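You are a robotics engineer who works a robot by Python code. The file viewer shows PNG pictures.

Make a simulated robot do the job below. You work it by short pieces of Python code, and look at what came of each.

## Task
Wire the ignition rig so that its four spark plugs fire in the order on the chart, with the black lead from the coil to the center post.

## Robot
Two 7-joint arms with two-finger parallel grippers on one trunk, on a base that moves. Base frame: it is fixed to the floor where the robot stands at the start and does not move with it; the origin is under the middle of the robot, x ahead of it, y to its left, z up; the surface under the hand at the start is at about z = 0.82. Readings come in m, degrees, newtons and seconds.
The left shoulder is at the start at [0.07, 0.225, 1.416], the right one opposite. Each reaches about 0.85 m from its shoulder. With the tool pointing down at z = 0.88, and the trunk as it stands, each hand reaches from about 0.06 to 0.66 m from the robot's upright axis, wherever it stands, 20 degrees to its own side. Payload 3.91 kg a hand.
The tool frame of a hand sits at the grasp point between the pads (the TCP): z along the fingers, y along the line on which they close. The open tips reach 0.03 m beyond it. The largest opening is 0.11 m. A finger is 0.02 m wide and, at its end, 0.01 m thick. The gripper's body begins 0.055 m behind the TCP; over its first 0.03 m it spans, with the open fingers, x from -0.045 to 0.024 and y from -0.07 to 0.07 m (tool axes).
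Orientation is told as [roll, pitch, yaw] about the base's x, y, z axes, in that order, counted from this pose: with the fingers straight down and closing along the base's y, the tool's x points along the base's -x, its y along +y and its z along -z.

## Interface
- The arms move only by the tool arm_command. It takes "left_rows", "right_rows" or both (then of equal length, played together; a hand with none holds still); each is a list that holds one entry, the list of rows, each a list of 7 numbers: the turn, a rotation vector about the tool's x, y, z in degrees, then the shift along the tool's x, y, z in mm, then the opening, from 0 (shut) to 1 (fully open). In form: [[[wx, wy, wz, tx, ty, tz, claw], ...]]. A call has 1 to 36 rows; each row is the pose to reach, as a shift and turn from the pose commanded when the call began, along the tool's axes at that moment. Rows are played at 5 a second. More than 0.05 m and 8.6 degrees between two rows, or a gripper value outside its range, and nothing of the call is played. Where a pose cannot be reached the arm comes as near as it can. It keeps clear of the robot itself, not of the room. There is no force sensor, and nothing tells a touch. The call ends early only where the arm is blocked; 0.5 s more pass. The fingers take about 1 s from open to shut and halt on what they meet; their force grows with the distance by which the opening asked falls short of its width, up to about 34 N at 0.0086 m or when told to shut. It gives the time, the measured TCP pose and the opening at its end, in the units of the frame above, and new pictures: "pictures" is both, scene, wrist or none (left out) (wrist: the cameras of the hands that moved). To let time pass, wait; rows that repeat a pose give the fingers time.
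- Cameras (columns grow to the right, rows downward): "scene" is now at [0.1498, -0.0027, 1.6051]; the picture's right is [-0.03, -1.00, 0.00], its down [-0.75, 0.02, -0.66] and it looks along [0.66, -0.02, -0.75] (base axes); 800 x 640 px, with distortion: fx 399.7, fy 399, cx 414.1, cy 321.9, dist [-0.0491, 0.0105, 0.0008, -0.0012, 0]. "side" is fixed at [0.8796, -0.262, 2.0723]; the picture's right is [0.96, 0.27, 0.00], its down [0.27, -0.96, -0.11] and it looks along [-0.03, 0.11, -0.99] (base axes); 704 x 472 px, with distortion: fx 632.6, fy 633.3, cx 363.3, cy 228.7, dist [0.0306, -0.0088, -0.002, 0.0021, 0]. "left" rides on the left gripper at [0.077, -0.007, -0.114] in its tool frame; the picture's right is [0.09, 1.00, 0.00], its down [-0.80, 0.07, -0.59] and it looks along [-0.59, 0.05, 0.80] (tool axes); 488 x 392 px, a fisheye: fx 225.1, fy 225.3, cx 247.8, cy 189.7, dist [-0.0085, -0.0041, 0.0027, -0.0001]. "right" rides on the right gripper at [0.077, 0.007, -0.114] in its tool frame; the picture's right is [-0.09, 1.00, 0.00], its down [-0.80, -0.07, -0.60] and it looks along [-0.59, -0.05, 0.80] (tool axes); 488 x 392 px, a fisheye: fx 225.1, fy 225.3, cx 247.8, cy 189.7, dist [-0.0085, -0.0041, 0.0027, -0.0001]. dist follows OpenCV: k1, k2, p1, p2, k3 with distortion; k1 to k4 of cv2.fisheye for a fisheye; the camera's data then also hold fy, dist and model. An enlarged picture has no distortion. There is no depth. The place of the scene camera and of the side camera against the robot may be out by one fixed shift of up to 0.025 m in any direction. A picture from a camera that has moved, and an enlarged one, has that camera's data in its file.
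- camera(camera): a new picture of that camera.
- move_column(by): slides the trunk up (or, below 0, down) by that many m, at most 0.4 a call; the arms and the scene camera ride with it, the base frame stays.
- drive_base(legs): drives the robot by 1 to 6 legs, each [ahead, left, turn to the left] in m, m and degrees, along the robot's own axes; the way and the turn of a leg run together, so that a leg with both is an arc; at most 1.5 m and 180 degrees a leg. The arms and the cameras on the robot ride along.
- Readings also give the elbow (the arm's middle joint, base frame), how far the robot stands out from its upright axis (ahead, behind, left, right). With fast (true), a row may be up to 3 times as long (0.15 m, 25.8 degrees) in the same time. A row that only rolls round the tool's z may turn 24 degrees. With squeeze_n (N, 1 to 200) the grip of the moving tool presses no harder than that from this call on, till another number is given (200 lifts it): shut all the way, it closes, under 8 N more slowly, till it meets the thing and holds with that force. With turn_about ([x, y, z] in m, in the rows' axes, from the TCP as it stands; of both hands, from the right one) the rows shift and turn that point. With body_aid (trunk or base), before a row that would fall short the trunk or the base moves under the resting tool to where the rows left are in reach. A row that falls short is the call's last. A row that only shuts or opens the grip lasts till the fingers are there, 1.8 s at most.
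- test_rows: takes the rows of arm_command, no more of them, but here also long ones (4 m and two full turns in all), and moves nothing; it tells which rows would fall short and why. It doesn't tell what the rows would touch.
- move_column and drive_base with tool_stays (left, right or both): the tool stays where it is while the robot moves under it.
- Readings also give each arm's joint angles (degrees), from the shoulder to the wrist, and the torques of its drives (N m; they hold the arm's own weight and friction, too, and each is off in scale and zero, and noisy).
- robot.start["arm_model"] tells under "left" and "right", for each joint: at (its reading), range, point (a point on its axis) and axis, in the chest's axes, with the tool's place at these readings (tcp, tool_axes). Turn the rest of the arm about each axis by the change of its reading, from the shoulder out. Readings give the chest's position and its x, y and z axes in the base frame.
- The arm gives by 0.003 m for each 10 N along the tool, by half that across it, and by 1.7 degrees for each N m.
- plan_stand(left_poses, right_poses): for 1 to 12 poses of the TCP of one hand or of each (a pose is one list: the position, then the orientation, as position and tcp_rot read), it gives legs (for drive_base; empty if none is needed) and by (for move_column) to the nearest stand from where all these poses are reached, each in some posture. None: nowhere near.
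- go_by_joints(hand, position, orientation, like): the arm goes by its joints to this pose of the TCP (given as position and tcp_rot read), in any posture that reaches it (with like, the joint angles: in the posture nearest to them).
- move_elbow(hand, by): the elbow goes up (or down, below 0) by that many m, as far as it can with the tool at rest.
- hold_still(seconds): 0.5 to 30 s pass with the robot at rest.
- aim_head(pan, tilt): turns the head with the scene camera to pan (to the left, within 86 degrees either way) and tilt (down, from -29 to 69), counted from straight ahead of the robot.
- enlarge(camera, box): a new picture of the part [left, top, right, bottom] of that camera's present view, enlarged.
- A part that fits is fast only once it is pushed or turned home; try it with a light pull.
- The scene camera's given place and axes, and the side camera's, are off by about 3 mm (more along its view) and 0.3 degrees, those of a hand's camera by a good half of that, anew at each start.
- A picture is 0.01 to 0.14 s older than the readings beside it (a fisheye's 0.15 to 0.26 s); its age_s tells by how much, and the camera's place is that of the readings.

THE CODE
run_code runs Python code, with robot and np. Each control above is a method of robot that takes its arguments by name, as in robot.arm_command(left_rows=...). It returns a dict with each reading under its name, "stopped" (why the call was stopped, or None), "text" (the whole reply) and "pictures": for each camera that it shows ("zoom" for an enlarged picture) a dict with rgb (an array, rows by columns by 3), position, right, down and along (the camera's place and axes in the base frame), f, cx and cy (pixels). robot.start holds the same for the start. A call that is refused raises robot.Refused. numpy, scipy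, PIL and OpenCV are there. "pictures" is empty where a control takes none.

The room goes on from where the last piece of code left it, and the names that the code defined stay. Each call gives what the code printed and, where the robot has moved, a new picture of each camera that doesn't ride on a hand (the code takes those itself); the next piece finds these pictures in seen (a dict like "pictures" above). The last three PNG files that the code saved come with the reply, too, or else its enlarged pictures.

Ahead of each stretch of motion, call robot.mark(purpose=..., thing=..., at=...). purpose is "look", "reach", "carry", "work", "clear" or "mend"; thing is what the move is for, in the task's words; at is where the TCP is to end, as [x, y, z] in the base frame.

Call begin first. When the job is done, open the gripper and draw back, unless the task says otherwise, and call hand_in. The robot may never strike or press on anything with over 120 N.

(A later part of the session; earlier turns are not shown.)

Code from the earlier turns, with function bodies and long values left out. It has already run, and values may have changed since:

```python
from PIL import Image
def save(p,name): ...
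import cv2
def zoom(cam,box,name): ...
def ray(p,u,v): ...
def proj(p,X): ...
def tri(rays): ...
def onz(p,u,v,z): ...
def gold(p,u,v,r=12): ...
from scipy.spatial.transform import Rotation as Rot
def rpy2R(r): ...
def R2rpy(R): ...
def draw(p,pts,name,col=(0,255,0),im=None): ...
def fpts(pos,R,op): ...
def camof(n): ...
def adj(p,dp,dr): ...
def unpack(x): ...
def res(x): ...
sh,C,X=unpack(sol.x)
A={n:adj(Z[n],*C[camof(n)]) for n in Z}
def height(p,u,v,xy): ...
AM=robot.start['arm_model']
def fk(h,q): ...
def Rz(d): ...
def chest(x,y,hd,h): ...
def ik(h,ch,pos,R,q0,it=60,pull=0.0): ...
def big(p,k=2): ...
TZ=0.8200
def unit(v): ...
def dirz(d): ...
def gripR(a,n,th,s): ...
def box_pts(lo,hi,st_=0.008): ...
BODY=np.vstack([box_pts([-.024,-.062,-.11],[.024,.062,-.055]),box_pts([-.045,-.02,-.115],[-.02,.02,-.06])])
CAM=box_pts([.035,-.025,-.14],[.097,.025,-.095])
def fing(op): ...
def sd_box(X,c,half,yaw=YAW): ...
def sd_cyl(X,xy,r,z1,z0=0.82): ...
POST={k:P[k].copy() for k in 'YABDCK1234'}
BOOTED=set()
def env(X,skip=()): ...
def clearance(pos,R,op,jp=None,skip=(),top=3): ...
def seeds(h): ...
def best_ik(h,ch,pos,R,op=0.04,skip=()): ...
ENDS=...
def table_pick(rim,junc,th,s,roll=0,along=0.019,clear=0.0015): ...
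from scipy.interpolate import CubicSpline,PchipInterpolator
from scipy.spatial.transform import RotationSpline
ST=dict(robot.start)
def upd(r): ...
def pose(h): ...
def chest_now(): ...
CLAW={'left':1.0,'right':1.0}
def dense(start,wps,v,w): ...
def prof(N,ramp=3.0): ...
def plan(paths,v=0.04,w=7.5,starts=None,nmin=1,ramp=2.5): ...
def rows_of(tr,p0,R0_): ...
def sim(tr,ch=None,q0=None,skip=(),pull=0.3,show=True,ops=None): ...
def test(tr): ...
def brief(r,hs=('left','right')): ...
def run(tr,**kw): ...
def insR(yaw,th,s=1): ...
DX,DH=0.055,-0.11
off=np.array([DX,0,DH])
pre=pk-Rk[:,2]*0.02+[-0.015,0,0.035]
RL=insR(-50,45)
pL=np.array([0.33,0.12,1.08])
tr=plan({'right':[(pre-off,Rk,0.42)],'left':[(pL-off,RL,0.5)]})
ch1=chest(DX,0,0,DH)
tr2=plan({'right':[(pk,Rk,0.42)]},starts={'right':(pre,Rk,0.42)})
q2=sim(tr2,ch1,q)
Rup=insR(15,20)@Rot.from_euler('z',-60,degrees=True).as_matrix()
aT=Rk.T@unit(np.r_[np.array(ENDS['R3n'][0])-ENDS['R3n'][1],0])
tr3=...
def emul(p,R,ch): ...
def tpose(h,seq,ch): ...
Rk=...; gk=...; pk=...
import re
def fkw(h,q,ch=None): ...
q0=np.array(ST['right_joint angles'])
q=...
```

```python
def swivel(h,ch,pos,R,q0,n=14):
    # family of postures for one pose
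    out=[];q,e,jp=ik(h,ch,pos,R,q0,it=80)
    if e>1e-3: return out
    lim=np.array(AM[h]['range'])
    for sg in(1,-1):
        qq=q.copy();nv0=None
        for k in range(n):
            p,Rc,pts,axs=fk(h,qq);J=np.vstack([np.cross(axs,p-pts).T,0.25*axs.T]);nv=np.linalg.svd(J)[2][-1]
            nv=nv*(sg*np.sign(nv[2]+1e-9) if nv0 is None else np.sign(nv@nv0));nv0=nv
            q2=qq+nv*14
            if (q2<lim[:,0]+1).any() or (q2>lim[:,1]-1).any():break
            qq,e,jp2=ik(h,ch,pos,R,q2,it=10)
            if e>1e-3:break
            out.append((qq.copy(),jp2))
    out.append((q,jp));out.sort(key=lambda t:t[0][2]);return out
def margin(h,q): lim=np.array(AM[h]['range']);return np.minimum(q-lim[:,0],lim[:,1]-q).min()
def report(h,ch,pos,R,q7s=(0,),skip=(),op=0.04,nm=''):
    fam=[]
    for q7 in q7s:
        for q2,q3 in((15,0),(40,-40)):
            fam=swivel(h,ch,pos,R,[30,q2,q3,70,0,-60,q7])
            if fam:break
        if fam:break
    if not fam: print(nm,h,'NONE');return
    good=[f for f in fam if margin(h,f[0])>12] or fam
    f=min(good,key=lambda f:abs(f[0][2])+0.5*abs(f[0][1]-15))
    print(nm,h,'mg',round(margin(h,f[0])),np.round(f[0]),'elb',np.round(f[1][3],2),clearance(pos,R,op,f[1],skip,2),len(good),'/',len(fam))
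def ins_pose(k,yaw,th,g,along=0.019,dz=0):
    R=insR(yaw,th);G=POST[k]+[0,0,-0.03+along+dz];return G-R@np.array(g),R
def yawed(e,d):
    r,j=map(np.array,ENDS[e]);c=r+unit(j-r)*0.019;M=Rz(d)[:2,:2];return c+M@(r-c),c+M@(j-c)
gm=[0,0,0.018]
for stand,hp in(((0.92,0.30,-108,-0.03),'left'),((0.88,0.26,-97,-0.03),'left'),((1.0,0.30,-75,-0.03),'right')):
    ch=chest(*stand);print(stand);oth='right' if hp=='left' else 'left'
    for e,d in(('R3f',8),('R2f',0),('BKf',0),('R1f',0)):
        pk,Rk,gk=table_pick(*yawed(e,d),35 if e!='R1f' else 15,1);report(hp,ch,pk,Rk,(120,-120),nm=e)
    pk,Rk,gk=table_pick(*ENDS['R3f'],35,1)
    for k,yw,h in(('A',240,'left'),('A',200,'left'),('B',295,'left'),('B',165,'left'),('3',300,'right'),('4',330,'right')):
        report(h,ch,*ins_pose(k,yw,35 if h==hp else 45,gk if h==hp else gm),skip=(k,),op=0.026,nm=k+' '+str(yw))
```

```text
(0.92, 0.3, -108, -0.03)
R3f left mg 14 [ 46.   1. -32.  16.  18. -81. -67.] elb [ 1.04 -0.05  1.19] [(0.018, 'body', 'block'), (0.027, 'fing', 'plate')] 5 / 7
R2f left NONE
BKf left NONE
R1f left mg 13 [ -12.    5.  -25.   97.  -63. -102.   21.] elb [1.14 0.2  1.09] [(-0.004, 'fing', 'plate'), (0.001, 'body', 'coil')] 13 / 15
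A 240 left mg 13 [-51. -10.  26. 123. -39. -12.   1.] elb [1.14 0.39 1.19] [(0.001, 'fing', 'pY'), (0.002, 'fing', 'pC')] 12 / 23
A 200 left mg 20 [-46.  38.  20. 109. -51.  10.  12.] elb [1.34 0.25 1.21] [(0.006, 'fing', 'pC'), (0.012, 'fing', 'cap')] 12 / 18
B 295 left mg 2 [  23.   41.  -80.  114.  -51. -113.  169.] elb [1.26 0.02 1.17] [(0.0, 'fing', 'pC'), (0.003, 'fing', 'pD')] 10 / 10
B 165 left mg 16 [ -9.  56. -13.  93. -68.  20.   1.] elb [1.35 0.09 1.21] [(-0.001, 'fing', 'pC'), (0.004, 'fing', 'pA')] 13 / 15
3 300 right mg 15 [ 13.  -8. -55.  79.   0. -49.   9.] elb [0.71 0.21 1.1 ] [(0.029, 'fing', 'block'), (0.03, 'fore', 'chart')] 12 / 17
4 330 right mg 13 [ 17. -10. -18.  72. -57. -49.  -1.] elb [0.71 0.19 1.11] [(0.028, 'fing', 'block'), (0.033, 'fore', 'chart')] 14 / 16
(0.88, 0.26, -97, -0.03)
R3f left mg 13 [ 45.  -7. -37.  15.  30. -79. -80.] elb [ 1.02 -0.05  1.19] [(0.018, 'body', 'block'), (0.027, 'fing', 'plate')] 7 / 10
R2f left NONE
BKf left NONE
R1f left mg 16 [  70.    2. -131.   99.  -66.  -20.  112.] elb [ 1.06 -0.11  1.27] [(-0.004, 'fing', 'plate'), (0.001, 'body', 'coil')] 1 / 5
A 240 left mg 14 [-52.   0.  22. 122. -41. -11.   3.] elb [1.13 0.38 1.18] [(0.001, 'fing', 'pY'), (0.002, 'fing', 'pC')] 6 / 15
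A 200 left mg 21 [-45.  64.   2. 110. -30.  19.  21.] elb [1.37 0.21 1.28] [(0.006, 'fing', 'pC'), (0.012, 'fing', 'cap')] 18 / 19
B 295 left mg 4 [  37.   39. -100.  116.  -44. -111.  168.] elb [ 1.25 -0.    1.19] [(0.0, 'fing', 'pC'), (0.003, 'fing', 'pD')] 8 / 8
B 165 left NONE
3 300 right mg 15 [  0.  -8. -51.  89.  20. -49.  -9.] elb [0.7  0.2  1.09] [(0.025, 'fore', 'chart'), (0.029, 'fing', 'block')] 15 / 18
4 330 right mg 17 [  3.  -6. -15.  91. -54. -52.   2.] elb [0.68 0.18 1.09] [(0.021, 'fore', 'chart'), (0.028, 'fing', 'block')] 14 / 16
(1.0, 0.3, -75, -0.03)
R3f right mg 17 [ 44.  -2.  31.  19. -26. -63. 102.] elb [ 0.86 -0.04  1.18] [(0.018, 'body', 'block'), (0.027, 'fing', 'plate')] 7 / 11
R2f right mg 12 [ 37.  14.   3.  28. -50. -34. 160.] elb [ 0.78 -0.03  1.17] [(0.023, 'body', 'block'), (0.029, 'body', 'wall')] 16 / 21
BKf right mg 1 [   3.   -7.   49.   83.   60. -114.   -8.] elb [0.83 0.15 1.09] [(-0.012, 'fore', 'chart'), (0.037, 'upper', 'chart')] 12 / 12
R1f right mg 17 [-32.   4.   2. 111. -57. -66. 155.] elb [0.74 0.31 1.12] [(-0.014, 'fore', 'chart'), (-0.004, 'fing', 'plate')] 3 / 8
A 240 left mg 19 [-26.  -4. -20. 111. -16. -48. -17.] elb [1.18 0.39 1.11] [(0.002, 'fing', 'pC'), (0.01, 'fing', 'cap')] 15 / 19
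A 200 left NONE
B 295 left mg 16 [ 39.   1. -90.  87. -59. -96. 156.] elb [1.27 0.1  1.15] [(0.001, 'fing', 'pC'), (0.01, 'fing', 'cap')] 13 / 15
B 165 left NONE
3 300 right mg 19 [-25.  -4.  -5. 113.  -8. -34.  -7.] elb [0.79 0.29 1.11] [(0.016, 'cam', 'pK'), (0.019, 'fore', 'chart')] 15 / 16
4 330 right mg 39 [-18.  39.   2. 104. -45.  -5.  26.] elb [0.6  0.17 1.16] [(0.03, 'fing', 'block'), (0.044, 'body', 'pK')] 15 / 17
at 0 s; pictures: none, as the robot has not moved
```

```python
def tab(k,yaws,booted,grips):
    BOOTED.clear();BOOTED.update(booted)
    for nm,th,g,al in grips:
        print(k,nm,th,' | '.join('%d: %d %s'%(y,1000*c[0],c[1][0]+'-'+c[2]) for y in yaws for c in [clearance(*ins_pose(k,y,th,g,al),0.025,None,(k,),1)[0]]))
    BOOTED.clear()
g35=table_pick(*ENDS['R3f'],35,1)[2];g20=table_pick(*ENDS['R3f'],20,1)[2];print(g35,g20)
GR=[('air',45,gm,0.022),('air',55,[0,0,0.02],0.022),('tab',35,g35,0.019)]
tab('A',[200,215,230,245,260,273],'',GR)
tab('B',[250,273,285,300,315,330,345],'A3',GR)
tab('C',[183,228,255,273,290],'AB34',GR)
GR2=GR+[('tab',20,g20,0.019)]
tab('D',[255,273,290,305,320],'AB34CK',GR2)
tab('Y',[215,230,250,273,290],'AB34CKD2',GR2)
tab('3',[273,290,305,320,335,350],'',GR2)
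tab('4',[250,273,300,320,335,350],'A3',GR2)
tab('K',[240,255,273,300,330,350],'AB34',GR2)
tab('2',[190,205,220,235,250],'AB34CK',GR2)
tab('1',[190,205,220,235,250,273],'AB34CKD2',GR2)
```

```text
[-0.0035 -0.      0.0254] [0.     0.     0.0257]
A air 45 200: 2 f-pC | 215: 2 f-pC | 230: 3 f-pC | 245: 3 f-pC | 260: -1 f-pC | 273: -3 f-pC
A air 55 200: 3 f-pC | 215: 3 f-pC | 230: 3 f-pC | 245: 3 f-pC | 260: -1 f-pC | 273: -2 f-pC
A tab 35 200: 7 f-pC | 215: 4 f-pC | 230: 3 f-pC | 245: 2 f-pC | 260: -1 f-pC | 273: -3 f-pC
B air 45 250: -3 f-pC | 273: -3 f-pC | 285: -1 f-pC | 300: 3 f-pC | 315: 3 f-pC | 330: 3 f-pC | 345: -1 c-pK
B air 55 250: 2 f-pC | 273: -2 f-pC | 285: -1 f-pC | 300: 3 f-pC | 315: 3 f-pC | 330: 3 f-pC | 345: 3 f-pC
B tab 35 250: -3 f-pC | 273: -3 f-pC | 285: -1 f-pC | 300: 2 f-pC | 315: 3 f-pC | 330: 4 f-pC | 345: -3 c-pK
C air 45 183: -3 f-pA | 228: 5 f-pA | 255: 1 f-pA | 273: 2 f-pA | 290: 1 f-pB
C air 55 183: -3 f-pA | 228: 5 f-pA | 255: 2 f-pA | 273: 4 f-pA | 290: 2 f-pB
C tab 35 183: -3 f-pA | 228: 5 f-pA | 255: 5 f-pA | 273: 2 f-pD | 290: 5 f-pB
D air 45 255: 2 f-pC | 273: 2 f-pC | 290: 8 f-pC | 305: 12 f-pC | 320: 13 f-cap
D air 55 255: 2 f-pC | 273: 4 f-pC | 290: 10 f-pC | 305: 13 f-pC | 320: 14 f-cap
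D tab 35 255: 5 f-pC | 273: 10 f-pC | 290: 12 f-cap | 305: 12 f-cap | 320: 0 w-chart
D tab 20 255: 5 f-pC | 273: 10 f-pC | 290: 14 f-cap | 305: 10 w-chart | 320: -31 w-chart
Y air 45 215: 12 f-pC | 230: 13 f-cap | 250: 10 f-pC | 273: 2 f-pC | 290: 1 f-pC
Y air 55 215: 13 f-pC | 230: 14 f-cap | 250: 11 f-pC | 273: 4 f-pC | 290: 2 f-pC
Y tab 35 215: 11 f-cap | 230: 11 f-cap | 250: 11 f-cap | 273: 10 f-pC | 290: 5 f-pC
Y tab 20 215: 14 f-cap | 230: 14 f-cap | 250: 14 f-cap | 273: 10 f-pC | 290: 5 f-pC
3 air 45 273: 23 c-pC | 290: 32 f-block | 305: 30 c-pK | 320: 27 b-p4 | 335: 29 b-p4 | 350: 32 f-block
3 air 55 273: 33 f-block | 290: 33 f-block | 305: 33 f-block | 320: 33 f-block | 335: 33 f-block | 350: 33 f-block
3 tab 35 273: 4 c-pD | 290: 30 f-block | 305: 2 c-pK | 320: 2 c-pK | 335: 13 b-p4 | 350: 14 b-p4
3 tab 20 273: -1 c-cap | 290: 12 c-cap | 305: -8 c-coil | 320: -8 c-coil | 335: -3 b-p4 | 350: -3 b-p4
4 air 45 250: 26 b-p3 | 273: 12 c-pK | 300: 16 c-pK | 320: 31 f-block | 335: 31 f-block | 350: 31 f-block
4 air 55 250: 27 b-p3 | 273: 33 f-block | 300: 33 f-block | 320: 33 f-block | 335: 33 f-block | 350: 33 f-block
4 tab 35 250: 25 c-pD | 273: 3 c-pK | 300: 10 c-pK | 320: 30 f-block | 335: 30 f-block | 350: 30 f-block
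4 tab 20 250: 4 c-cap | 273: -14 c-coil | 300: -14 c-coil | 320: 20 b-pK | 335: 33 f-block | 350: 33 f-block
K air 45 240: 16 f-coil | 255: 16 f-coil | 273: -2 w-chart | 300: 0 c-chart | 330: 16 f-coil | 350: 16 f-coil
K air 55 240: 18 f-coil | 255: 18 f-coil | 273: 3 c-chart | 300: 0 c-chart | 330: 18 f-coil | 350: 18 f-coil
K tab 35 240: 15 f-coil | 255: 11 b-chart | 273: -20 w-chart | 300: -20 w-chart | 330: 9 w-chart | 350: 15 f-coil
K tab 20 240: 18 f-coil | 255: 9 b-chart | 273: -26 w-chart | 300: -55 w-chart | 330: -13 w-chart | 350: 18 f-coil
2 air 45 190: 31 f-block | 205: 30 b-p1 | 220: 27 b-p1 | 235: 26 b-pA | 250: 27 b-pA
2 air 55 190: 33 f-block | 205: 33 f-block | 220: 33 f-block | 235: 33 f-block | 250: 33 f-block
2 tab 35 190: 14 b-p1 | 205: 13 b-p1 | 220: 13 b-p1 | 235: 21 b-pA | 250: 7 b-pA
2 tab 20 190: -3 b-p1 | 205: -1 b-p1 | 220: 3 b-p1 | 235: 20 b-pA | 250: -1 b-pA
1 air 45 190: 31 f-block | 205: 31 f-block | 220: 31 f-block | 235: 31 f-block | 250: 31 f-block | 273: 31 f-block
1 air 55 190: 33 f-block | 205: 33 f-block | 220: 33 f-block | 235: 33 f-block | 250: 33 f-block | 273: 33 f-block
1 tab 35 190: 30 f-block | 205: 30 f-block | 220: 30 f-block | 235: 30 f-block | 250: 30 f-block | 273: 30 f-block
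1 tab 20 190: 33 f-block | 205: 33 f-block | 220: 33 f-block | 235: 33 f-block | 250: 33 f-block | 273: 33 f-block
at 0 s; pictures: none, as the robot has not moved
```

```python
def famrep(h,ch,pos,R,q7s=(0,),skip=(),op=0.035,nm='',step=3):
    fam=[]
    for q7 in q7s:
        for q2,q3 in((15,0),(40,-40)):
            fam=swivel(h,ch,pos,R,[30,q2,q3,70,0,-50,q7],n=16)
            if fam:break
        if fam:break
    print(nm,h,len(fam))
    for q,jp in fam[::step]: print('    ',np.round(q),np.round(jp[3],2),clearance(pos,R,op,jp,skip,2))
for stand in((1.0,0.44,-87,0.0),(0.95,0.38,-87,0.0)):
    ch=chest(*stand);print(stand)
    famrep('right',ch,*table_pick(*yawed('BKf',10),25,1)[:2],(120,),nm='BKf')
for stand in((1.12,0.50,-87,0.0),(1.0,0.46,-87,0.0)):
    ch=chest(*stand);print(stand)
    famrep('right',ch,*table_pick(*yawed('R1f',0),15,1)[:2],(120,),nm='R1f')
    famrep('left',ch,*table_pick(*yawed('R1f',0),20,1)[:2],(-120,),nm='R1f')
for stand in((0.98,0.27,-80,-0.03),(1.0,0.34,-80,-0.12)):
    ch=chest(*stand);print(stand)
    famrep('right',ch,*table_pick(*yawed('R2f',8),30,1)[:2],(120,),nm='R2f')
```

```text
(1.0, 0.44, -87, 0.0)
BKf right 26
     [ 49.  23. -31.   6. -72. -21. 130.] [0.68 0.13 1.25] [(0.057, 'fore', 'chart'), (0.065, 'body', 'chart')]
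     [ 40.  23.  -2.  17. -70. -46. 123.] [0.67 0.16 1.22] [(0.033, 'fore', 'chart'), (0.065, 'body', 'chart')]
     [ 32.  16.  25.  28. -63. -69. 109.] [0.7  0.19 1.18] [(0.009, 'fore', 'chart'), (0.065, 'body', 'chart')]
     [ 30.  -3.  38.  47.  27. -87.  22.] [0.79 0.19 1.16] [(0.017, 'fore', 'chart'), (0.065, 'body', 'chart')]
     [ 27.  -2.  39.  50.   7. -89.  41.] [0.79 0.21 1.16] [(0.01, 'fore', 'chart'), (0.065, 'body', 'chart')]
     [ 26.  -0.  40.  50. -14. -88.  59.] [0.78 0.21 1.15] [(0.003, 'fore', 'chart'), (0.065, 'body', 'chart')]
     [ 26.   1.  41.  48. -24. -88.  68.] [0.77 0.21 1.15] [(0.001, 'fore', 'chart'), (0.065, 'body', 'chart')]
     [ 46.   1.  56.  27.  64. -67. -18.] [0.77 0.13 1.22] [(0.06, 'fore', 'chart'), (0.065, 'body', 'chart')]
     [ 54.   7.  82.  15.  71. -42. -31.] [0.73 0.11 1.25] [(0.065, 'body', 'chart'), (0.068, 'body', 'table')]
(0.95, 0.38, -87, 0.0)
BKf right 31
     [ 36.  42. -61.  59. -64.  -0. 171.] [0.55 0.14 1.23] [(0.065, 'body', 'chart'), (0.065, 'fore', 'chart')]
     [ 25.  34. -31.  55. -74. -20. 158.] [0.58 0.17 1.19] [(0.05, 'fore', 'chart'), (0.065, 'body', 'chart')]
     [ 19.  22.  -2.  51. -81. -44. 146.] [0.62 0.18 1.16] [(0.024, 'fore', 'chart'), (0.065, 'body', 'chart')]
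     [ 18.   9.  24.  51. -81. -69. 131.] [0.68 0.19 1.14] [(0.0, 'fore', 'chart'), (0.065, 'body', 'chart')]
     [ 21. -12.  32.  62.  55. -90.  -1.] [0.79 0.18 1.15] [(0.019, 'fore', 'chart'), (0.065, 'body', 'chart')]
     [ 24. -12.  34.  59.  64. -88. -10.] [0.79 0.17 1.15] [(0.03, 'fore', 'chart'), (0.065, 'body', 'chart')]
     [ 27. -12.  38.  56.  72. -84. -19.] [0.79 0.15 1.16] [(0.037, 'fore', 'chart'), (0.065, 'body', 'chart')]
     [ 14. -12.  40.  70. -17. -92.  62.] [0.78 0.22 1.13] [(-0.007, 'fore', 'chart'), (0.065, 'body', 'chart')]
     [ 15. -10.  43.  67. -38. -91.  80.] [0.77 0.21 1.13] [(-0.013, 'fore', 'chart'), (0.065, 'body', 'chart')]
     [ 31. -13.  44.  53.  77. -79. -27.] [0.79 0.14 1.17] [(0.044, 'fore', 'chart'), (0.065, 'body', 'chart')]
     [ 44. -15.  70.  50.  82. -56. -44.] [0.8  0.09 1.21] [(0.065, 'body', 'chart'), (0.068, 'body', 'table')]
(1.12, 0.5, -87, 0.0)
R1f right 20
     [ 22.  25. -23.  60. -70. -41. 166.] [0.79 0.29 1.17] [(-0.002, 'fing', 'plate'), (0.001, 'body', 'coil')]
     [ 16.  12.   3.  60. -68. -63. 147.] [0.84 0.32 1.14] [(-0.014, 'fore', 'chart'), (-0.002, 'fing', 'plate')]
     [ 12.  -1.  19.  66. -52. -77. 121.] [0.9  0.34 1.13] [(-0.028, 'fore', 'chart'), (-0.002, 'fing', 'plate')]
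     [ 10. -12.  21.  73.   7. -83.  63.] [0.96 0.35 1.13] [(-0.002, 'fing', 'plate'), (-0.0, 'fore', 'chart')]
     [ 14. -16.  21.  70.  36. -81.  35.] [0.98 0.33 1.14] [(-0.002, 'fing', 'plate'), (0.001, 'body', 'coil')]
     [  9.  -8.  22.  72. -24. -83.  92.] [0.94 0.35 1.12] [(-0.011, 'fore', 'chart'), (-0.002, 'fing', 'plate')]
     [ 23. -20.  32.  63.  60. -73.   7.] [1.   0.3  1.16] [(-0.002, 'fing', 'plate'), (0.001, 'body', 'coil')]
R1f left 0
(1.0, 0.46, -87, 0.0)
R1f right 12
     [ 12.   9. -16.  70. -63. -60. 163.] [0.74 0.3  1.13] [(-0.007, 'fore', 'chart'), (-0.002, 'fing', 'plate')]
     [  5.  -3.  -0.  74. -47. -74. 135.] [0.8  0.34 1.12] [(-0.027, 'fore', 'chart'), (-0.002, 'fing', 'plate')]
     [  0. -17.   3.  79.   9. -79.  76.] [0.86 0.36 1.13] [(-0.003, 'fore', 'chart'), (-0.002, 'fing', 'plate')]
     [  0. -11.   3.  78. -21. -79. 105.] [0.84 0.36 1.12] [(-0.021, 'fore', 'chart'), (-0.002, 'fing', 'plate')]
R1f left 0
(0.98, 0.27, -80, -0.03)
R2f right 23
     [ 45.  11. -19.  21. -53. -28. 166.] [ 0.76 -0.07  1.19] [(0.021, 'body', 'wall'), (0.034, 'body', 'block')]
     [ 38.   5.   8.  29. -45. -49. 146.] [ 0.78 -0.04  1.16] [(0.021, 'body', 'wall'), (0.034, 'body', 'block')]
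     [ 34.  -5.  26.  38. -27. -63. 120.] [ 0.82 -0.02  1.15] [(0.021, 'body', 'wall'), (0.034, 'body', 'block')]
     [ 36. -12.  37.  42.  -1. -67.  91.] [ 0.85 -0.01  1.16] [(0.021, 'body', 'wall'), (0.034, 'body', 'block')]
     [ 42. -16.  49.  39.  24. -64.  62.] [ 0.87 -0.03  1.18] [(0.021, 'body', 'wall'), (0.034, 'body', 'block')]
     [ 52. -15.  68.  31.  43. -51.  36.] [ 0.87 -0.06  1.21] [(0.021, 'body', 'wall'), (0.034, 'body', 'block')]
     [ 60.  -9.  94.  22.  52. -32.  15.] [ 0.84 -0.09  1.24] [(0.021, 'body', 'wall'), (0.034, 'body', 'block')]
     [ 64.  -3. 123.  18.  54. -10.  -4.] [ 0.82 -0.1   1.24] [(0.021, 'body', 'wall'), (0.034, 'body', 'block')]
(1.0, 0.34, -80, -0.12)
R2f right 14
     [ 60.   9.   7.   6. -45. -50. 143.] [ 0.79 -0.04  1.17] [(0.021, 'body', 'wall'), (0.034, 'body', 'block')]
     [ 50.   2.  25.  26. -32. -66. 128.] [ 0.81 -0.01  1.12] [(0.021, 'body', 'wall'), (0.034, 'body', 'block')]
     [ 48.  -5.  34.  35.  -6. -73. 100.] [0.85 0.   1.11] [(0.021, 'body', 'wall'), (0.03, 'upper', 'chart')]
     [ 53.  -9.  42.  31.  22. -71.  72.] [ 0.86 -0.01  1.13] [(0.021, 'body', 'wall'), (0.034, 'body', 'block')]
     [ 63.  -5.  57.  17.  42. -58.  49.] [ 0.85 -0.03  1.17] [(0.021, 'body', 'wall'), (0.034, 'body', 'block')]
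at 0 s; pictures: none, as the robot has not moved
```

```python
for u,v in((175,487),(172,461)):
    o,d=ray(A['sc_base'],u,v);print([o+d*(y-o[1])/d[1] for y in(0.12,0.13)])
print([onz(A['sc_base'],u,v,z) for z in(0.15,0.2) for u,v in((350,469),(350,444))])
def ttraj(tr,ch,pre=None):
    rows={}
    for h,t in tr.items():
        tt=([] if pre is None else pre[h])+list(t);k=int(np.ceil(len(tt)/35));tt=tt[::-1][::k][::-1]
        rows[h+'_rows']=[rows_of([(*emul(p,R,ch),c) for p,R,c in tt],*pose(h))]
    return robot.test_rows(**rows)['text']
for th,stand in((22,(0.04,-0.05,25,0)),(25,(0.04,-0.06,30,0)),(25,(0.04,-0.05,25,-0.03))):
    ch=chest(*stand);pk,Rk,gk=table_pick(*ENDS['R3n'],th,1);_,Rh,_=table_pick(*ENDS['R3n'],th-3,1)
    p0,R0_=pose('right');q0,_,_=ik('right',ch,p0,R0_,ST['right_joint angles'],it=100)
    tr=plan({'right':[(pk+[-0.012,0.003,0.045],Rh,0.4),(pk,Rk,0.4)]})
    print(th,stand);sim(tr,ch,{'right':q0},pull=0);print(ttraj(tr,ch)[:200])
```

```text
[array([0.3138, 0.12  , 0.1678]), array([0.3266, 0.13  , 0.0543])]
[array([0.337, 0.12 , 0.23 ]), array([0.3516, 0.13  , 0.1214])]
[array([ 0.3305, -0.1347,  0.15  ]), array([ 0.3617, -0.1377,  0.15  ]), array([ 0.3243, -0.1303,  0.2   ]), array([ 0.3545, -0.1332,  0.2   ])]
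22 (0.04, -0.05, 25, 0)
right 9 rows err 0.0002 limit margin 13 q [ 17.  20.  28.  48.   1. -93. -25.] elbow [ 0.33 -0.28  1.15] [(('body', 'wall'), (0.034, 7)), (('wrist', 'wall'), (0.051, 6)), (('fing', 'wall'), (0.057, 7)), (('body', 'table'), (0.167, 0))]
every row is in reach
25 (0.04, -0.06, 30, 0)
right 9 rows err 0.0002 limit margin 11 q [ 13.  21.  32.  49.   2. -95. -26.] elbow [ 0.34 -0.28  1.15] [(('body', 'wall'), (0.035, 7)), (('wrist', 'wall'), (0.052, 7)), (('fing', 'wall'), (0.057, 7)), (('body', 'table'), (0.167, 0))]
right hand would fall short: row 1 (row 1: the arm would meet the robot's body; short by 0.022 m and 3.0 degrees; another posture of the arm reaches the last pose; with body_aid the robot looks for a 
25 (0.04, -0.05, 25, -0.03)
right 9 rows err 0.0002 limit margin 7 q [  16.   21.   27.   53.    2. -100.  -25.] elbow [ 0.33 -0.29  1.12] [(('body', 'wall'), (0.035, 7)), (('wrist', 'wall'), (0.052, 7)), (('fing', 'wall'), (0.057, 7)), (('body', 'table'), (0.167, 0))]
right hand would fall short: row 1, 2, 3, 4, 5, 6, 7, 8, 9 (row 1: the arm would meet the robot's body; short by 0.087 m and 11.0 degrees; another posture of the arm reaches the last pose; with body_a
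at 0 s; pictures: scene, side
```

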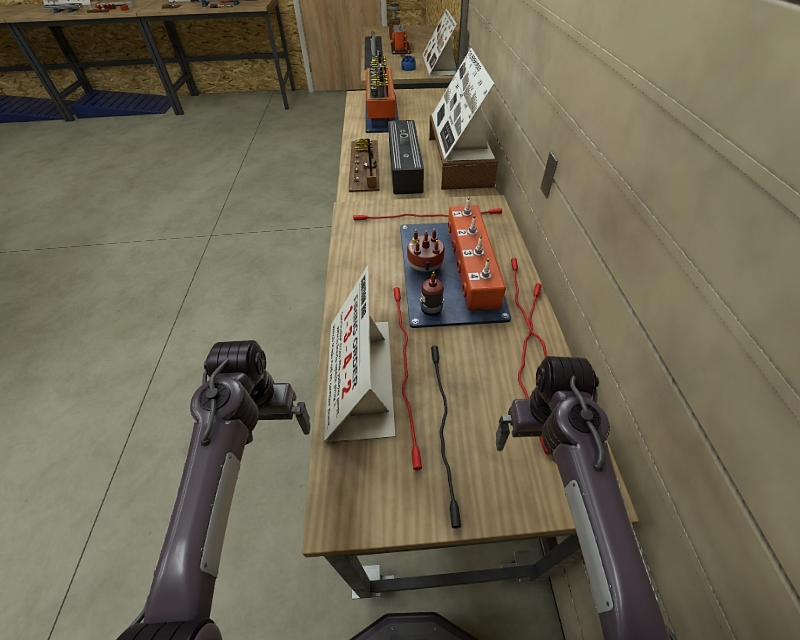

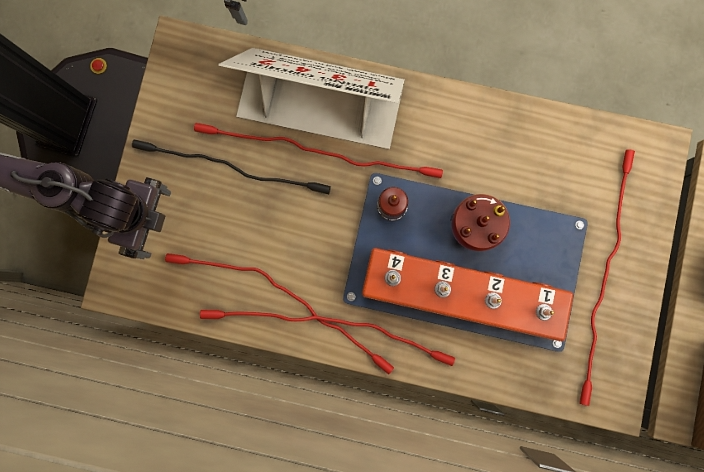

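```python
def leg_to(cur,tgt):
    th=np.radians(tgt[2]-cur[2]);d=Rz(-cur[2])@np.array([tgt[0]-cur[0],tgt[1]-cur[1],0])
    k=np.sinc(th/2/np.pi);v=Rz(-np.degrees(th)/2)@d/k
    return [float(v[0]),float(v[1]),float(np.degrees(th))]
def drive(*tg,**kw):
    cur=list(ST['robot x, y, heading']);legs=[]
    for t in tg: legs.append(leg_to(cur,t));cur=t
    r=upd(robot.drive_base(legs=legs,**kw));brief(r);print(ST['robot x, y, heading'],ST['chest position'],ST['stands out']);
    if r['stopped']:print(r['text'])
    return r
pk,Rk,gk=table_pick(*ENDS['R3n'],22,1);_,Rh,_=table_pick(*ENDS['R3n'],19,1)
robot.mark(purpose='reach',thing='red lead lying on top, near boot',at=pk.tolist())
drive((0.03,-0.10,21))
tr=plan({'right':[(pk+[-0.012,0.003,0.045],Rh,0.38)]});sim(tr,pull=0);test(tr)
tr2=plan({'right':[(pk+[-0.012,0.003,0.045],Rh,0.38),(pk,Rk,0.38)]});test(tr2)
```

```text
t 2.0 stopped: None
  left [0.4114, 0.3037, 0.9328] [0.0, 0.1, 19.9] op 0.1099 q [8.7, 0.4, 3.3, 84.9, -1.0, -93.5, -2.3] elb [0.0767, 0.1584, 1.1237]
  right [0.5369, -0.162, 0.9324] [0.1, 0.1, 20.0] op 0.1099 q [0.5, 0.4, -0.4, 94.1, 5.6, -94.5, -5.2] elb [0.1932, -0.2826, 1.1166]
[0.0279, -0.0988, 20.2] [0.0327, -0.0983, 1.4148] [0.544, 0.265, 0.318, 0.302]
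right 8 rows err 0.0002 limit margin 14 q [  16.   13.   20.   63.   -0. -101.  -19.] elbow [ 0.29 -0.32  1.14] [(('body', 'wall'), (0.037, 7)), (('wrist', 'wall'), (0.053, 7)), (('fore', 'wall'), (0.06, 7)), (('fing', 'wall'), (0.087, 5))]
test: right hand would fall short: row 3, 4, 5, 6, 7, 8 (row 3: the arm would meet the robot's body; short by 0.013 m and 1.0 degrees; another posture of the arm reaches the last pose; with body_aid the robot looks for a place from which the rows are in reach)
test: right hand would fall short: row 3, 4, 5, 6, 7, 8, 9, 10 (row 3: the arm would meet the robot's body; short by 0.011 m and 1.0 degrees; another posture of the arm reaches the last pose; with body_aid the robot looks for a place from which the rows are in reach)
at 2 s; pictures: scene, side
```

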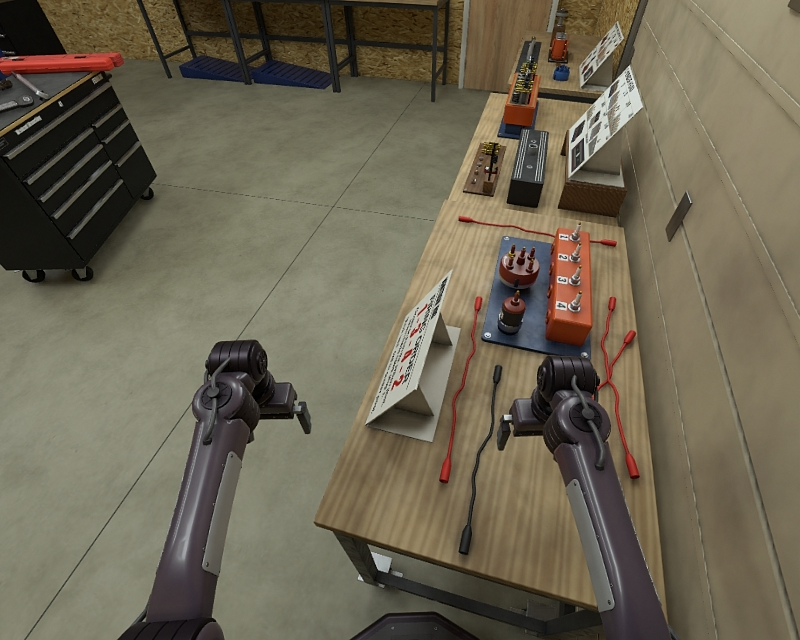

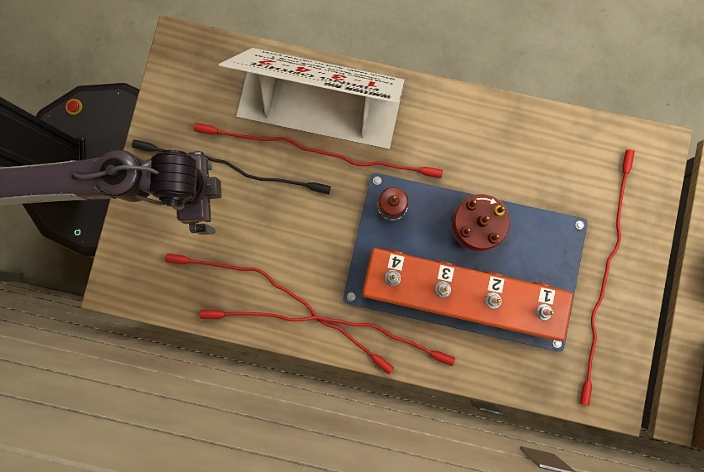

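```python
def sidez(X,half=40,name=None):
    u,v=proj(A['side'],X)[0];p=robot.enlarge(camera='side',box=[int(u-half*1.49),int(v-half),int(u+half*1.49),int(v+half)])['pictures']['zoom'];return adj(p,*C['side'])
q=sidez(pose('right')[0]);draw(q,fpts(*pose('right'),.11),'a.png')
for thh,thf in((12,22),(14,22),(12,20),(10,24)):
    pk,Rk,gk=table_pick(*ENDS['R3n'],thf,1);_,Rh,_=table_pick(*ENDS['R3n'],thh,1);_,Rm,_=table_pick(*ENDS['R3n'],4,1)
    hov=pk+[0.012,0.003,0.035]
    tr=plan({'right':[(np.array([0.585,-0.29,0.915]),Rm,0.6),(hov,Rh,0.38),(pk,Rk,0.38)]});print(thh,thf);sim(tr,pull=0);test(tr)
```

```text
12 22
right 10 rows err 0.0001 limit margin 20 q [ 25.  16.  17.  43.   0. -92. -18.] elbow [ 0.33 -0.32  1.16] [(('body', 'wall'), (0.034, 7)), (('wrist', 'wall'), (0.049, 7)), (('fore', 'wall'), (0.055, 7)), (('fing', 'wall'), (0.058, 9))]
test: every row is in reach
14 22
right 10 rows err 0.0001 limit margin 20 q [ 25.  16.  17.  43.  -0. -92. -18.] elbow [ 0.33 -0.32  1.16] [(('body', 'wall'), (0.034, 7)), (('wrist', 'wall'), (0.049, 7)), (('fore', 'wall'), (0.055, 7)), (('fing', 'wall'), (0.058, 9))]
test: every row is in reach
12 20
right 10 rows err 0.0001 limit margin 20 q [ 23.  15.  18.  46.  -0. -92. -19.] elbow [ 0.32 -0.32  1.16] [(('body', 'wall'), (0.033, 7)), (('wrist', 'wall'), (0.048, 7)), (('fore', 'wall'), (0.054, 7)), (('fing', 'wall'), (0.129, 4))]
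test: every row is in reach
10 24
right 11 rows err 0.0001 limit margin 20 q [ 27.  17.  16.  39.   0. -93. -18.] elbow [ 0.34 -0.32  1.17] [(('body', 'wall'), (0.034, 7)), (('wrist', 'wall'), (0.048, 7)), (('fore', 'wall'), (0.053, 7)), (('fing', 'wall'), (0.058, 9))]
test: every row is in reach
at 2 s; pictures: scene, side, a.png
```

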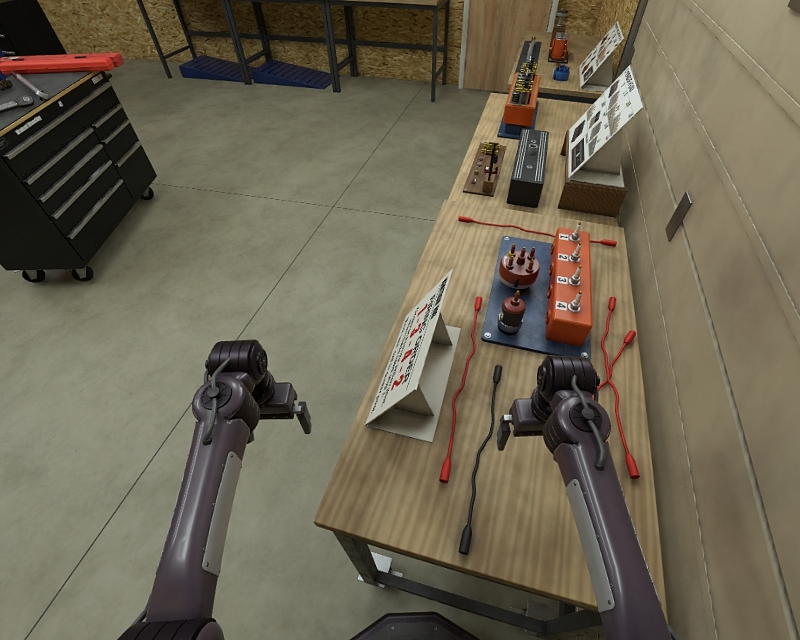

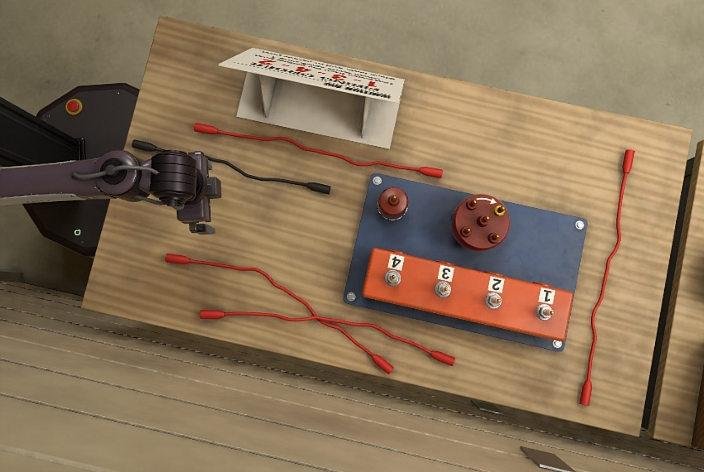

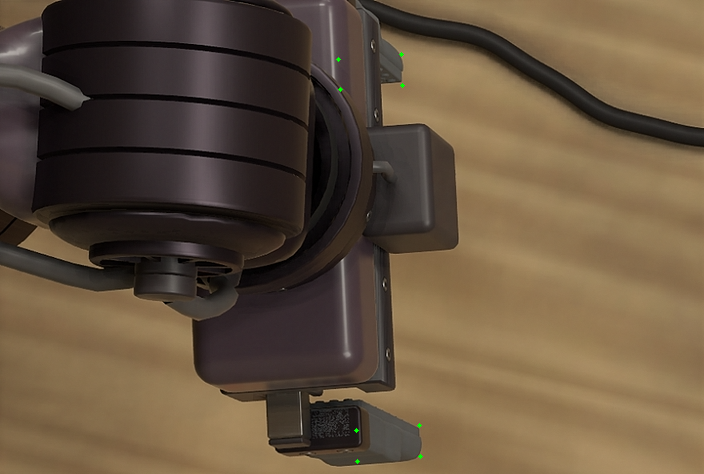

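```python
BL,BR,BC,BJ=0.047,0.0088,0.0345,0.005
def boot_model(rim,a,cam):
    # outline of a boot: rim centre, a = unit vector toward the opening
    rim=np.array(rim);a=unit(a);e1=unit(np.cross(a,rim-cam));e2=np.cross(a,e1);ph=np.linspace(0,2*np.pi,40)
    circ=lambda s,r:[rim-a*s+r*(np.cos(t)*e1+np.sin(t)*e2) for t in ph]
    return [circ(0,BR),circ(BL,BJ),[rim+BR*e1,rim-a*BC+BR*e1,rim-a*BL+BJ*e1],[rim-BR*e1,rim-a*BC-BR*e1,rim-a*BL-BJ*e1]]
def lines(p,L,im=None,col=(0,255,0)):
    im=p['rgb'].copy() if im is None else im
    for l in L: cv2.polylines(im,[np.round(proj(p,np.array(l))*16).astype(np.int32)],False,col,1,cv2.LINE_AA,4)
    return im
def handz(h,X,half=45,k=2):
    p0=robot.camera(camera=h)['pictures'][h];u,v=proj(p0,X)[0]
    p=robot.enlarge(camera=h,box=[int(u-half),int(v-half),int(u+half),int(v+half)])['pictures']['zoom'];return big(p,k) if k>1 else p
def finger_lines(pos,R,op):
    L=[]
    for s in(1,-1):
        L.append([pos+R@np.array([x,s*(op/2+y),z]) for x,y,z in((.01,0,-.02),(.01,0,.03),(.01,.01,.03),(-.01,.01,.03),(-.01,0,.03),(.01,0,.03))])
    return L
pk,Rk,gk=table_pick(*ENDS['R3n'],24,1);_,Rh,_=table_pick(*ENDS['R3n'],12,1);_,Rm,_=table_pick(*ENDS['R3n'],4,1)
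hov=pk+[0.012,0.003,0.035]
tr=plan({'right':[(np.array([0.585,-0.29,0.915]),Rm,0.6),(hov,Rh,0.38)]});run(tr)
rim=np.r_[ENDS['R3n'][0],TZ+0.009];a=unit(np.r_[np.array(ENDS['R3n'][0])-ENDS['R3n'][1],0])
p=handz('right',rim-a*0.02,50)
im=lines(p,boot_model(rim,a,p['position']));im=lines(p,finger_lines(*pose('right'),ST['right_opening']),im,(0,255,255));Image.fromarray(im).save('a.png')
```

```text
t 6.5 stopped: None
  right [0.6075, -0.3662, 0.8916] [0.1, 12.1, 14.6] op 0.0415 q [18.7, 14.6, 28.7, 58.6, -38.1, -93.3, 11.6] elb [0.3031, -0.3339, 1.1493]
  err right [-0.6  0.3  3.6] mm [ 0.07  0.12 -0.13]
at 7 s; pictures: scene, side, a.png
```

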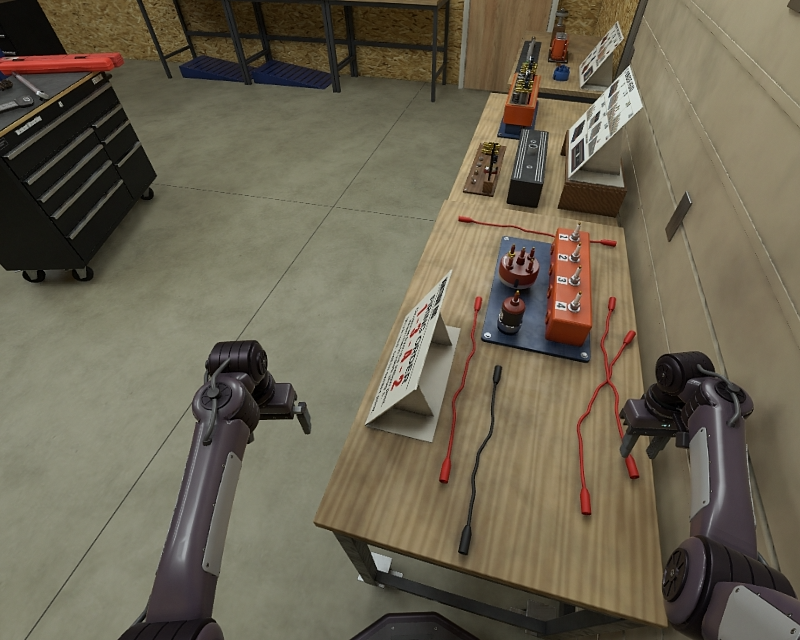

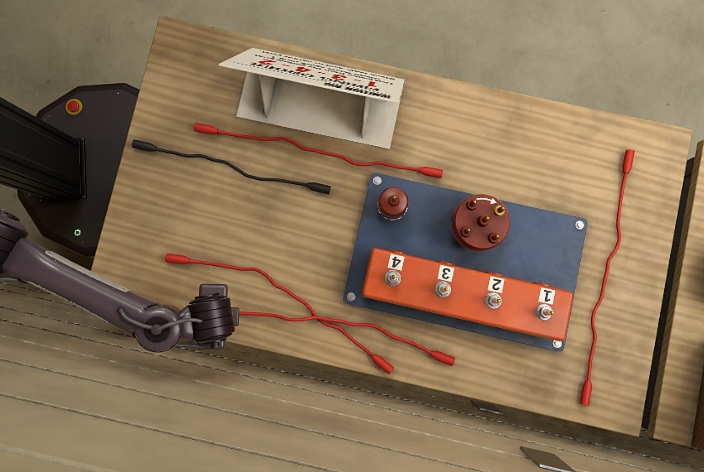

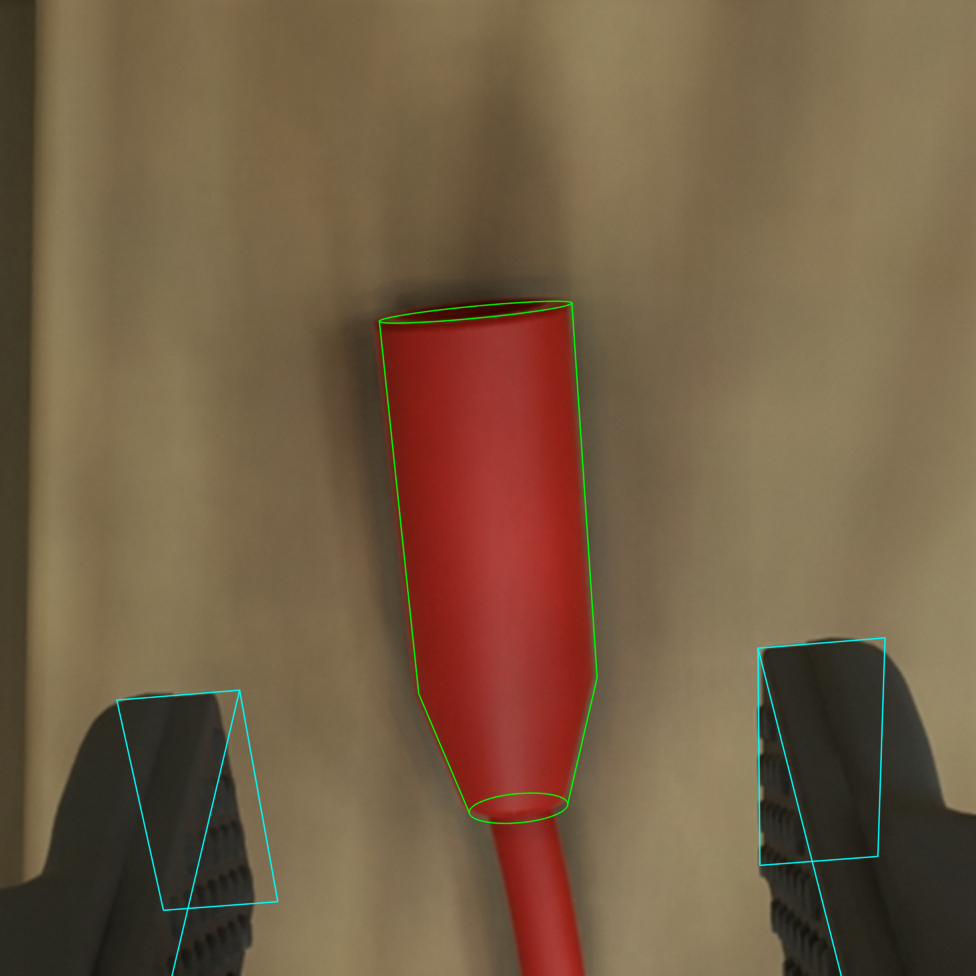

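```python
print(ST['chest position'],ST['chest axes'],ST['trunk travel left (down, up)'],ST['left_position'],ST['stands out'])
def joints(h):
    ch=chest_now();p,R,pts,_=fk(h,ST[h+'_joint angles']);return (ch[1]@pts.T).T+ch[0]
print(joints('right'));print(clearance(*pose('right'),0.04,joints('right')))
tr=plan({'right':[(pk,Rk,0.33)]},v=0.02,w=4);sim(tr,pull=0);test(tr)
```

```text
[0.0343, -0.0994, 1.4154] [[0.9394, 0.3429, -0.0036], [-0.3429, 0.9394, 0.0008], [0.0036, 0.0004, 1.0]] [-0.911, 0.029] [0.4115, 0.3027, 0.9329] [0.543, 0.265, 0.317, 0.509]
[[ 0.1489 -0.2227  1.4154]
 [ 0.1729 -0.2884  1.4154]
 [ 0.2069 -0.3     1.3328]
 [ 0.3042 -0.3307  1.1481]
 [ 0.5771 -0.3906  1.0883]
 [ 0.6436 -0.3578  1.0775]
 [ 0.6326 -0.3605  1.0237]]
[(0.023, 'fore', 'wall'), (0.035, 'body', 'wall'), (0.049, 'wrist', 'wall')]
right 6 rows err 0.0001 limit margin 22 q [ 29.  20.  17.  34. -30. -91.   9.] elbow [ 0.35 -0.34  1.18] [(('fore', 'wall'), (0.025, 0)), (('body', 'wall'), (0.035, 0)), (('wrist', 'wall'), (0.049, 0))]
test: every row is in reach
at 7 s; pictures: scene, side
```

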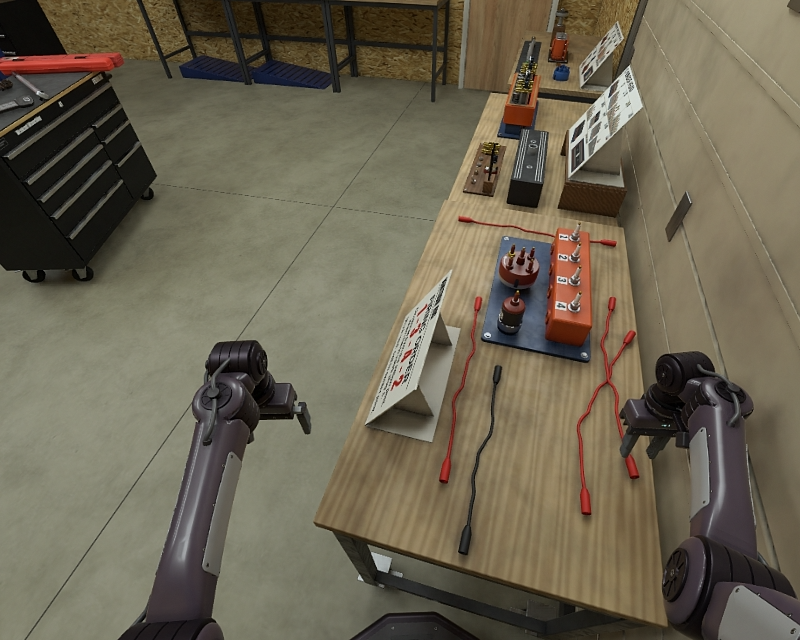

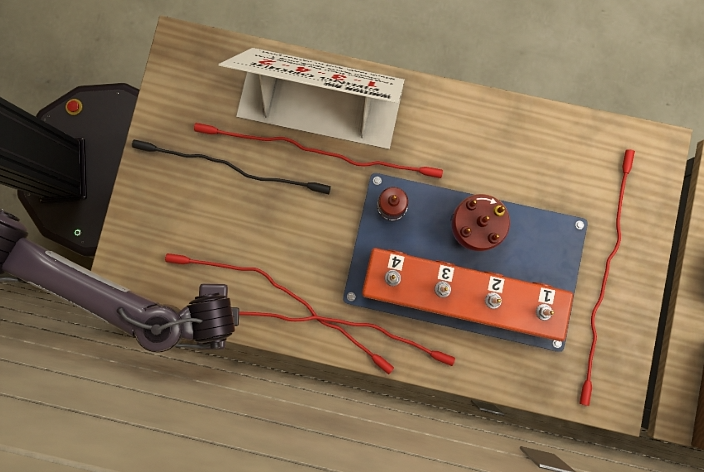

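```python
tr=plan({'right':[(pk+[0,0,0.0015],Rk,0.33)]},v=0.02,w=4);run(tr)
print(clearance(*pose('right'),0.036,joints('right')),ST['chest position'])
def low_corner(h):
    p,R=pose(h);return min(x[2] for x in fpts(p,R,ST[h+'_opening']))
print('lowest fingertip',low_corner('right'),'grasp pt in tool',pose('right')[1].T@(rim-a*0.019-pose('right')[0]),gk)
p=handz('right',rim-a*0.02,50)
im=lines(p,boot_model(rim,a,p['position']));im=lines(p,finger_lines(*pose('right'),ST['right_opening']),im,(0,255,255));Image.fromarray(im).save('a.png')
```

```text
t 8.2 stopped: None
  right [0.5946, -0.3714, 0.8516] [-0.2, 23.9, 14.9] op 0.0371 q [27.7, 19.9, 17.9, 36.0, -30.6, -91.0, 8.9] elb [0.3468, -0.3367, 1.1772]
  err right [-1.5 -1.9 -2.9] mm [-0.15 -0.14  0.27]
[(0.032, 'fore', 'wall'), (0.033, 'body', 'wall'), (0.05, 'wrist', 'wall')] [0.0343, -0.0995, 1.4154]
lowest fingertip 0.8200300197634319 grasp pt in tool [-0.0019  0.0016  0.0239] [-0.0008  0.      0.0259]
at 8 s; pictures: scene, side, a.png
```

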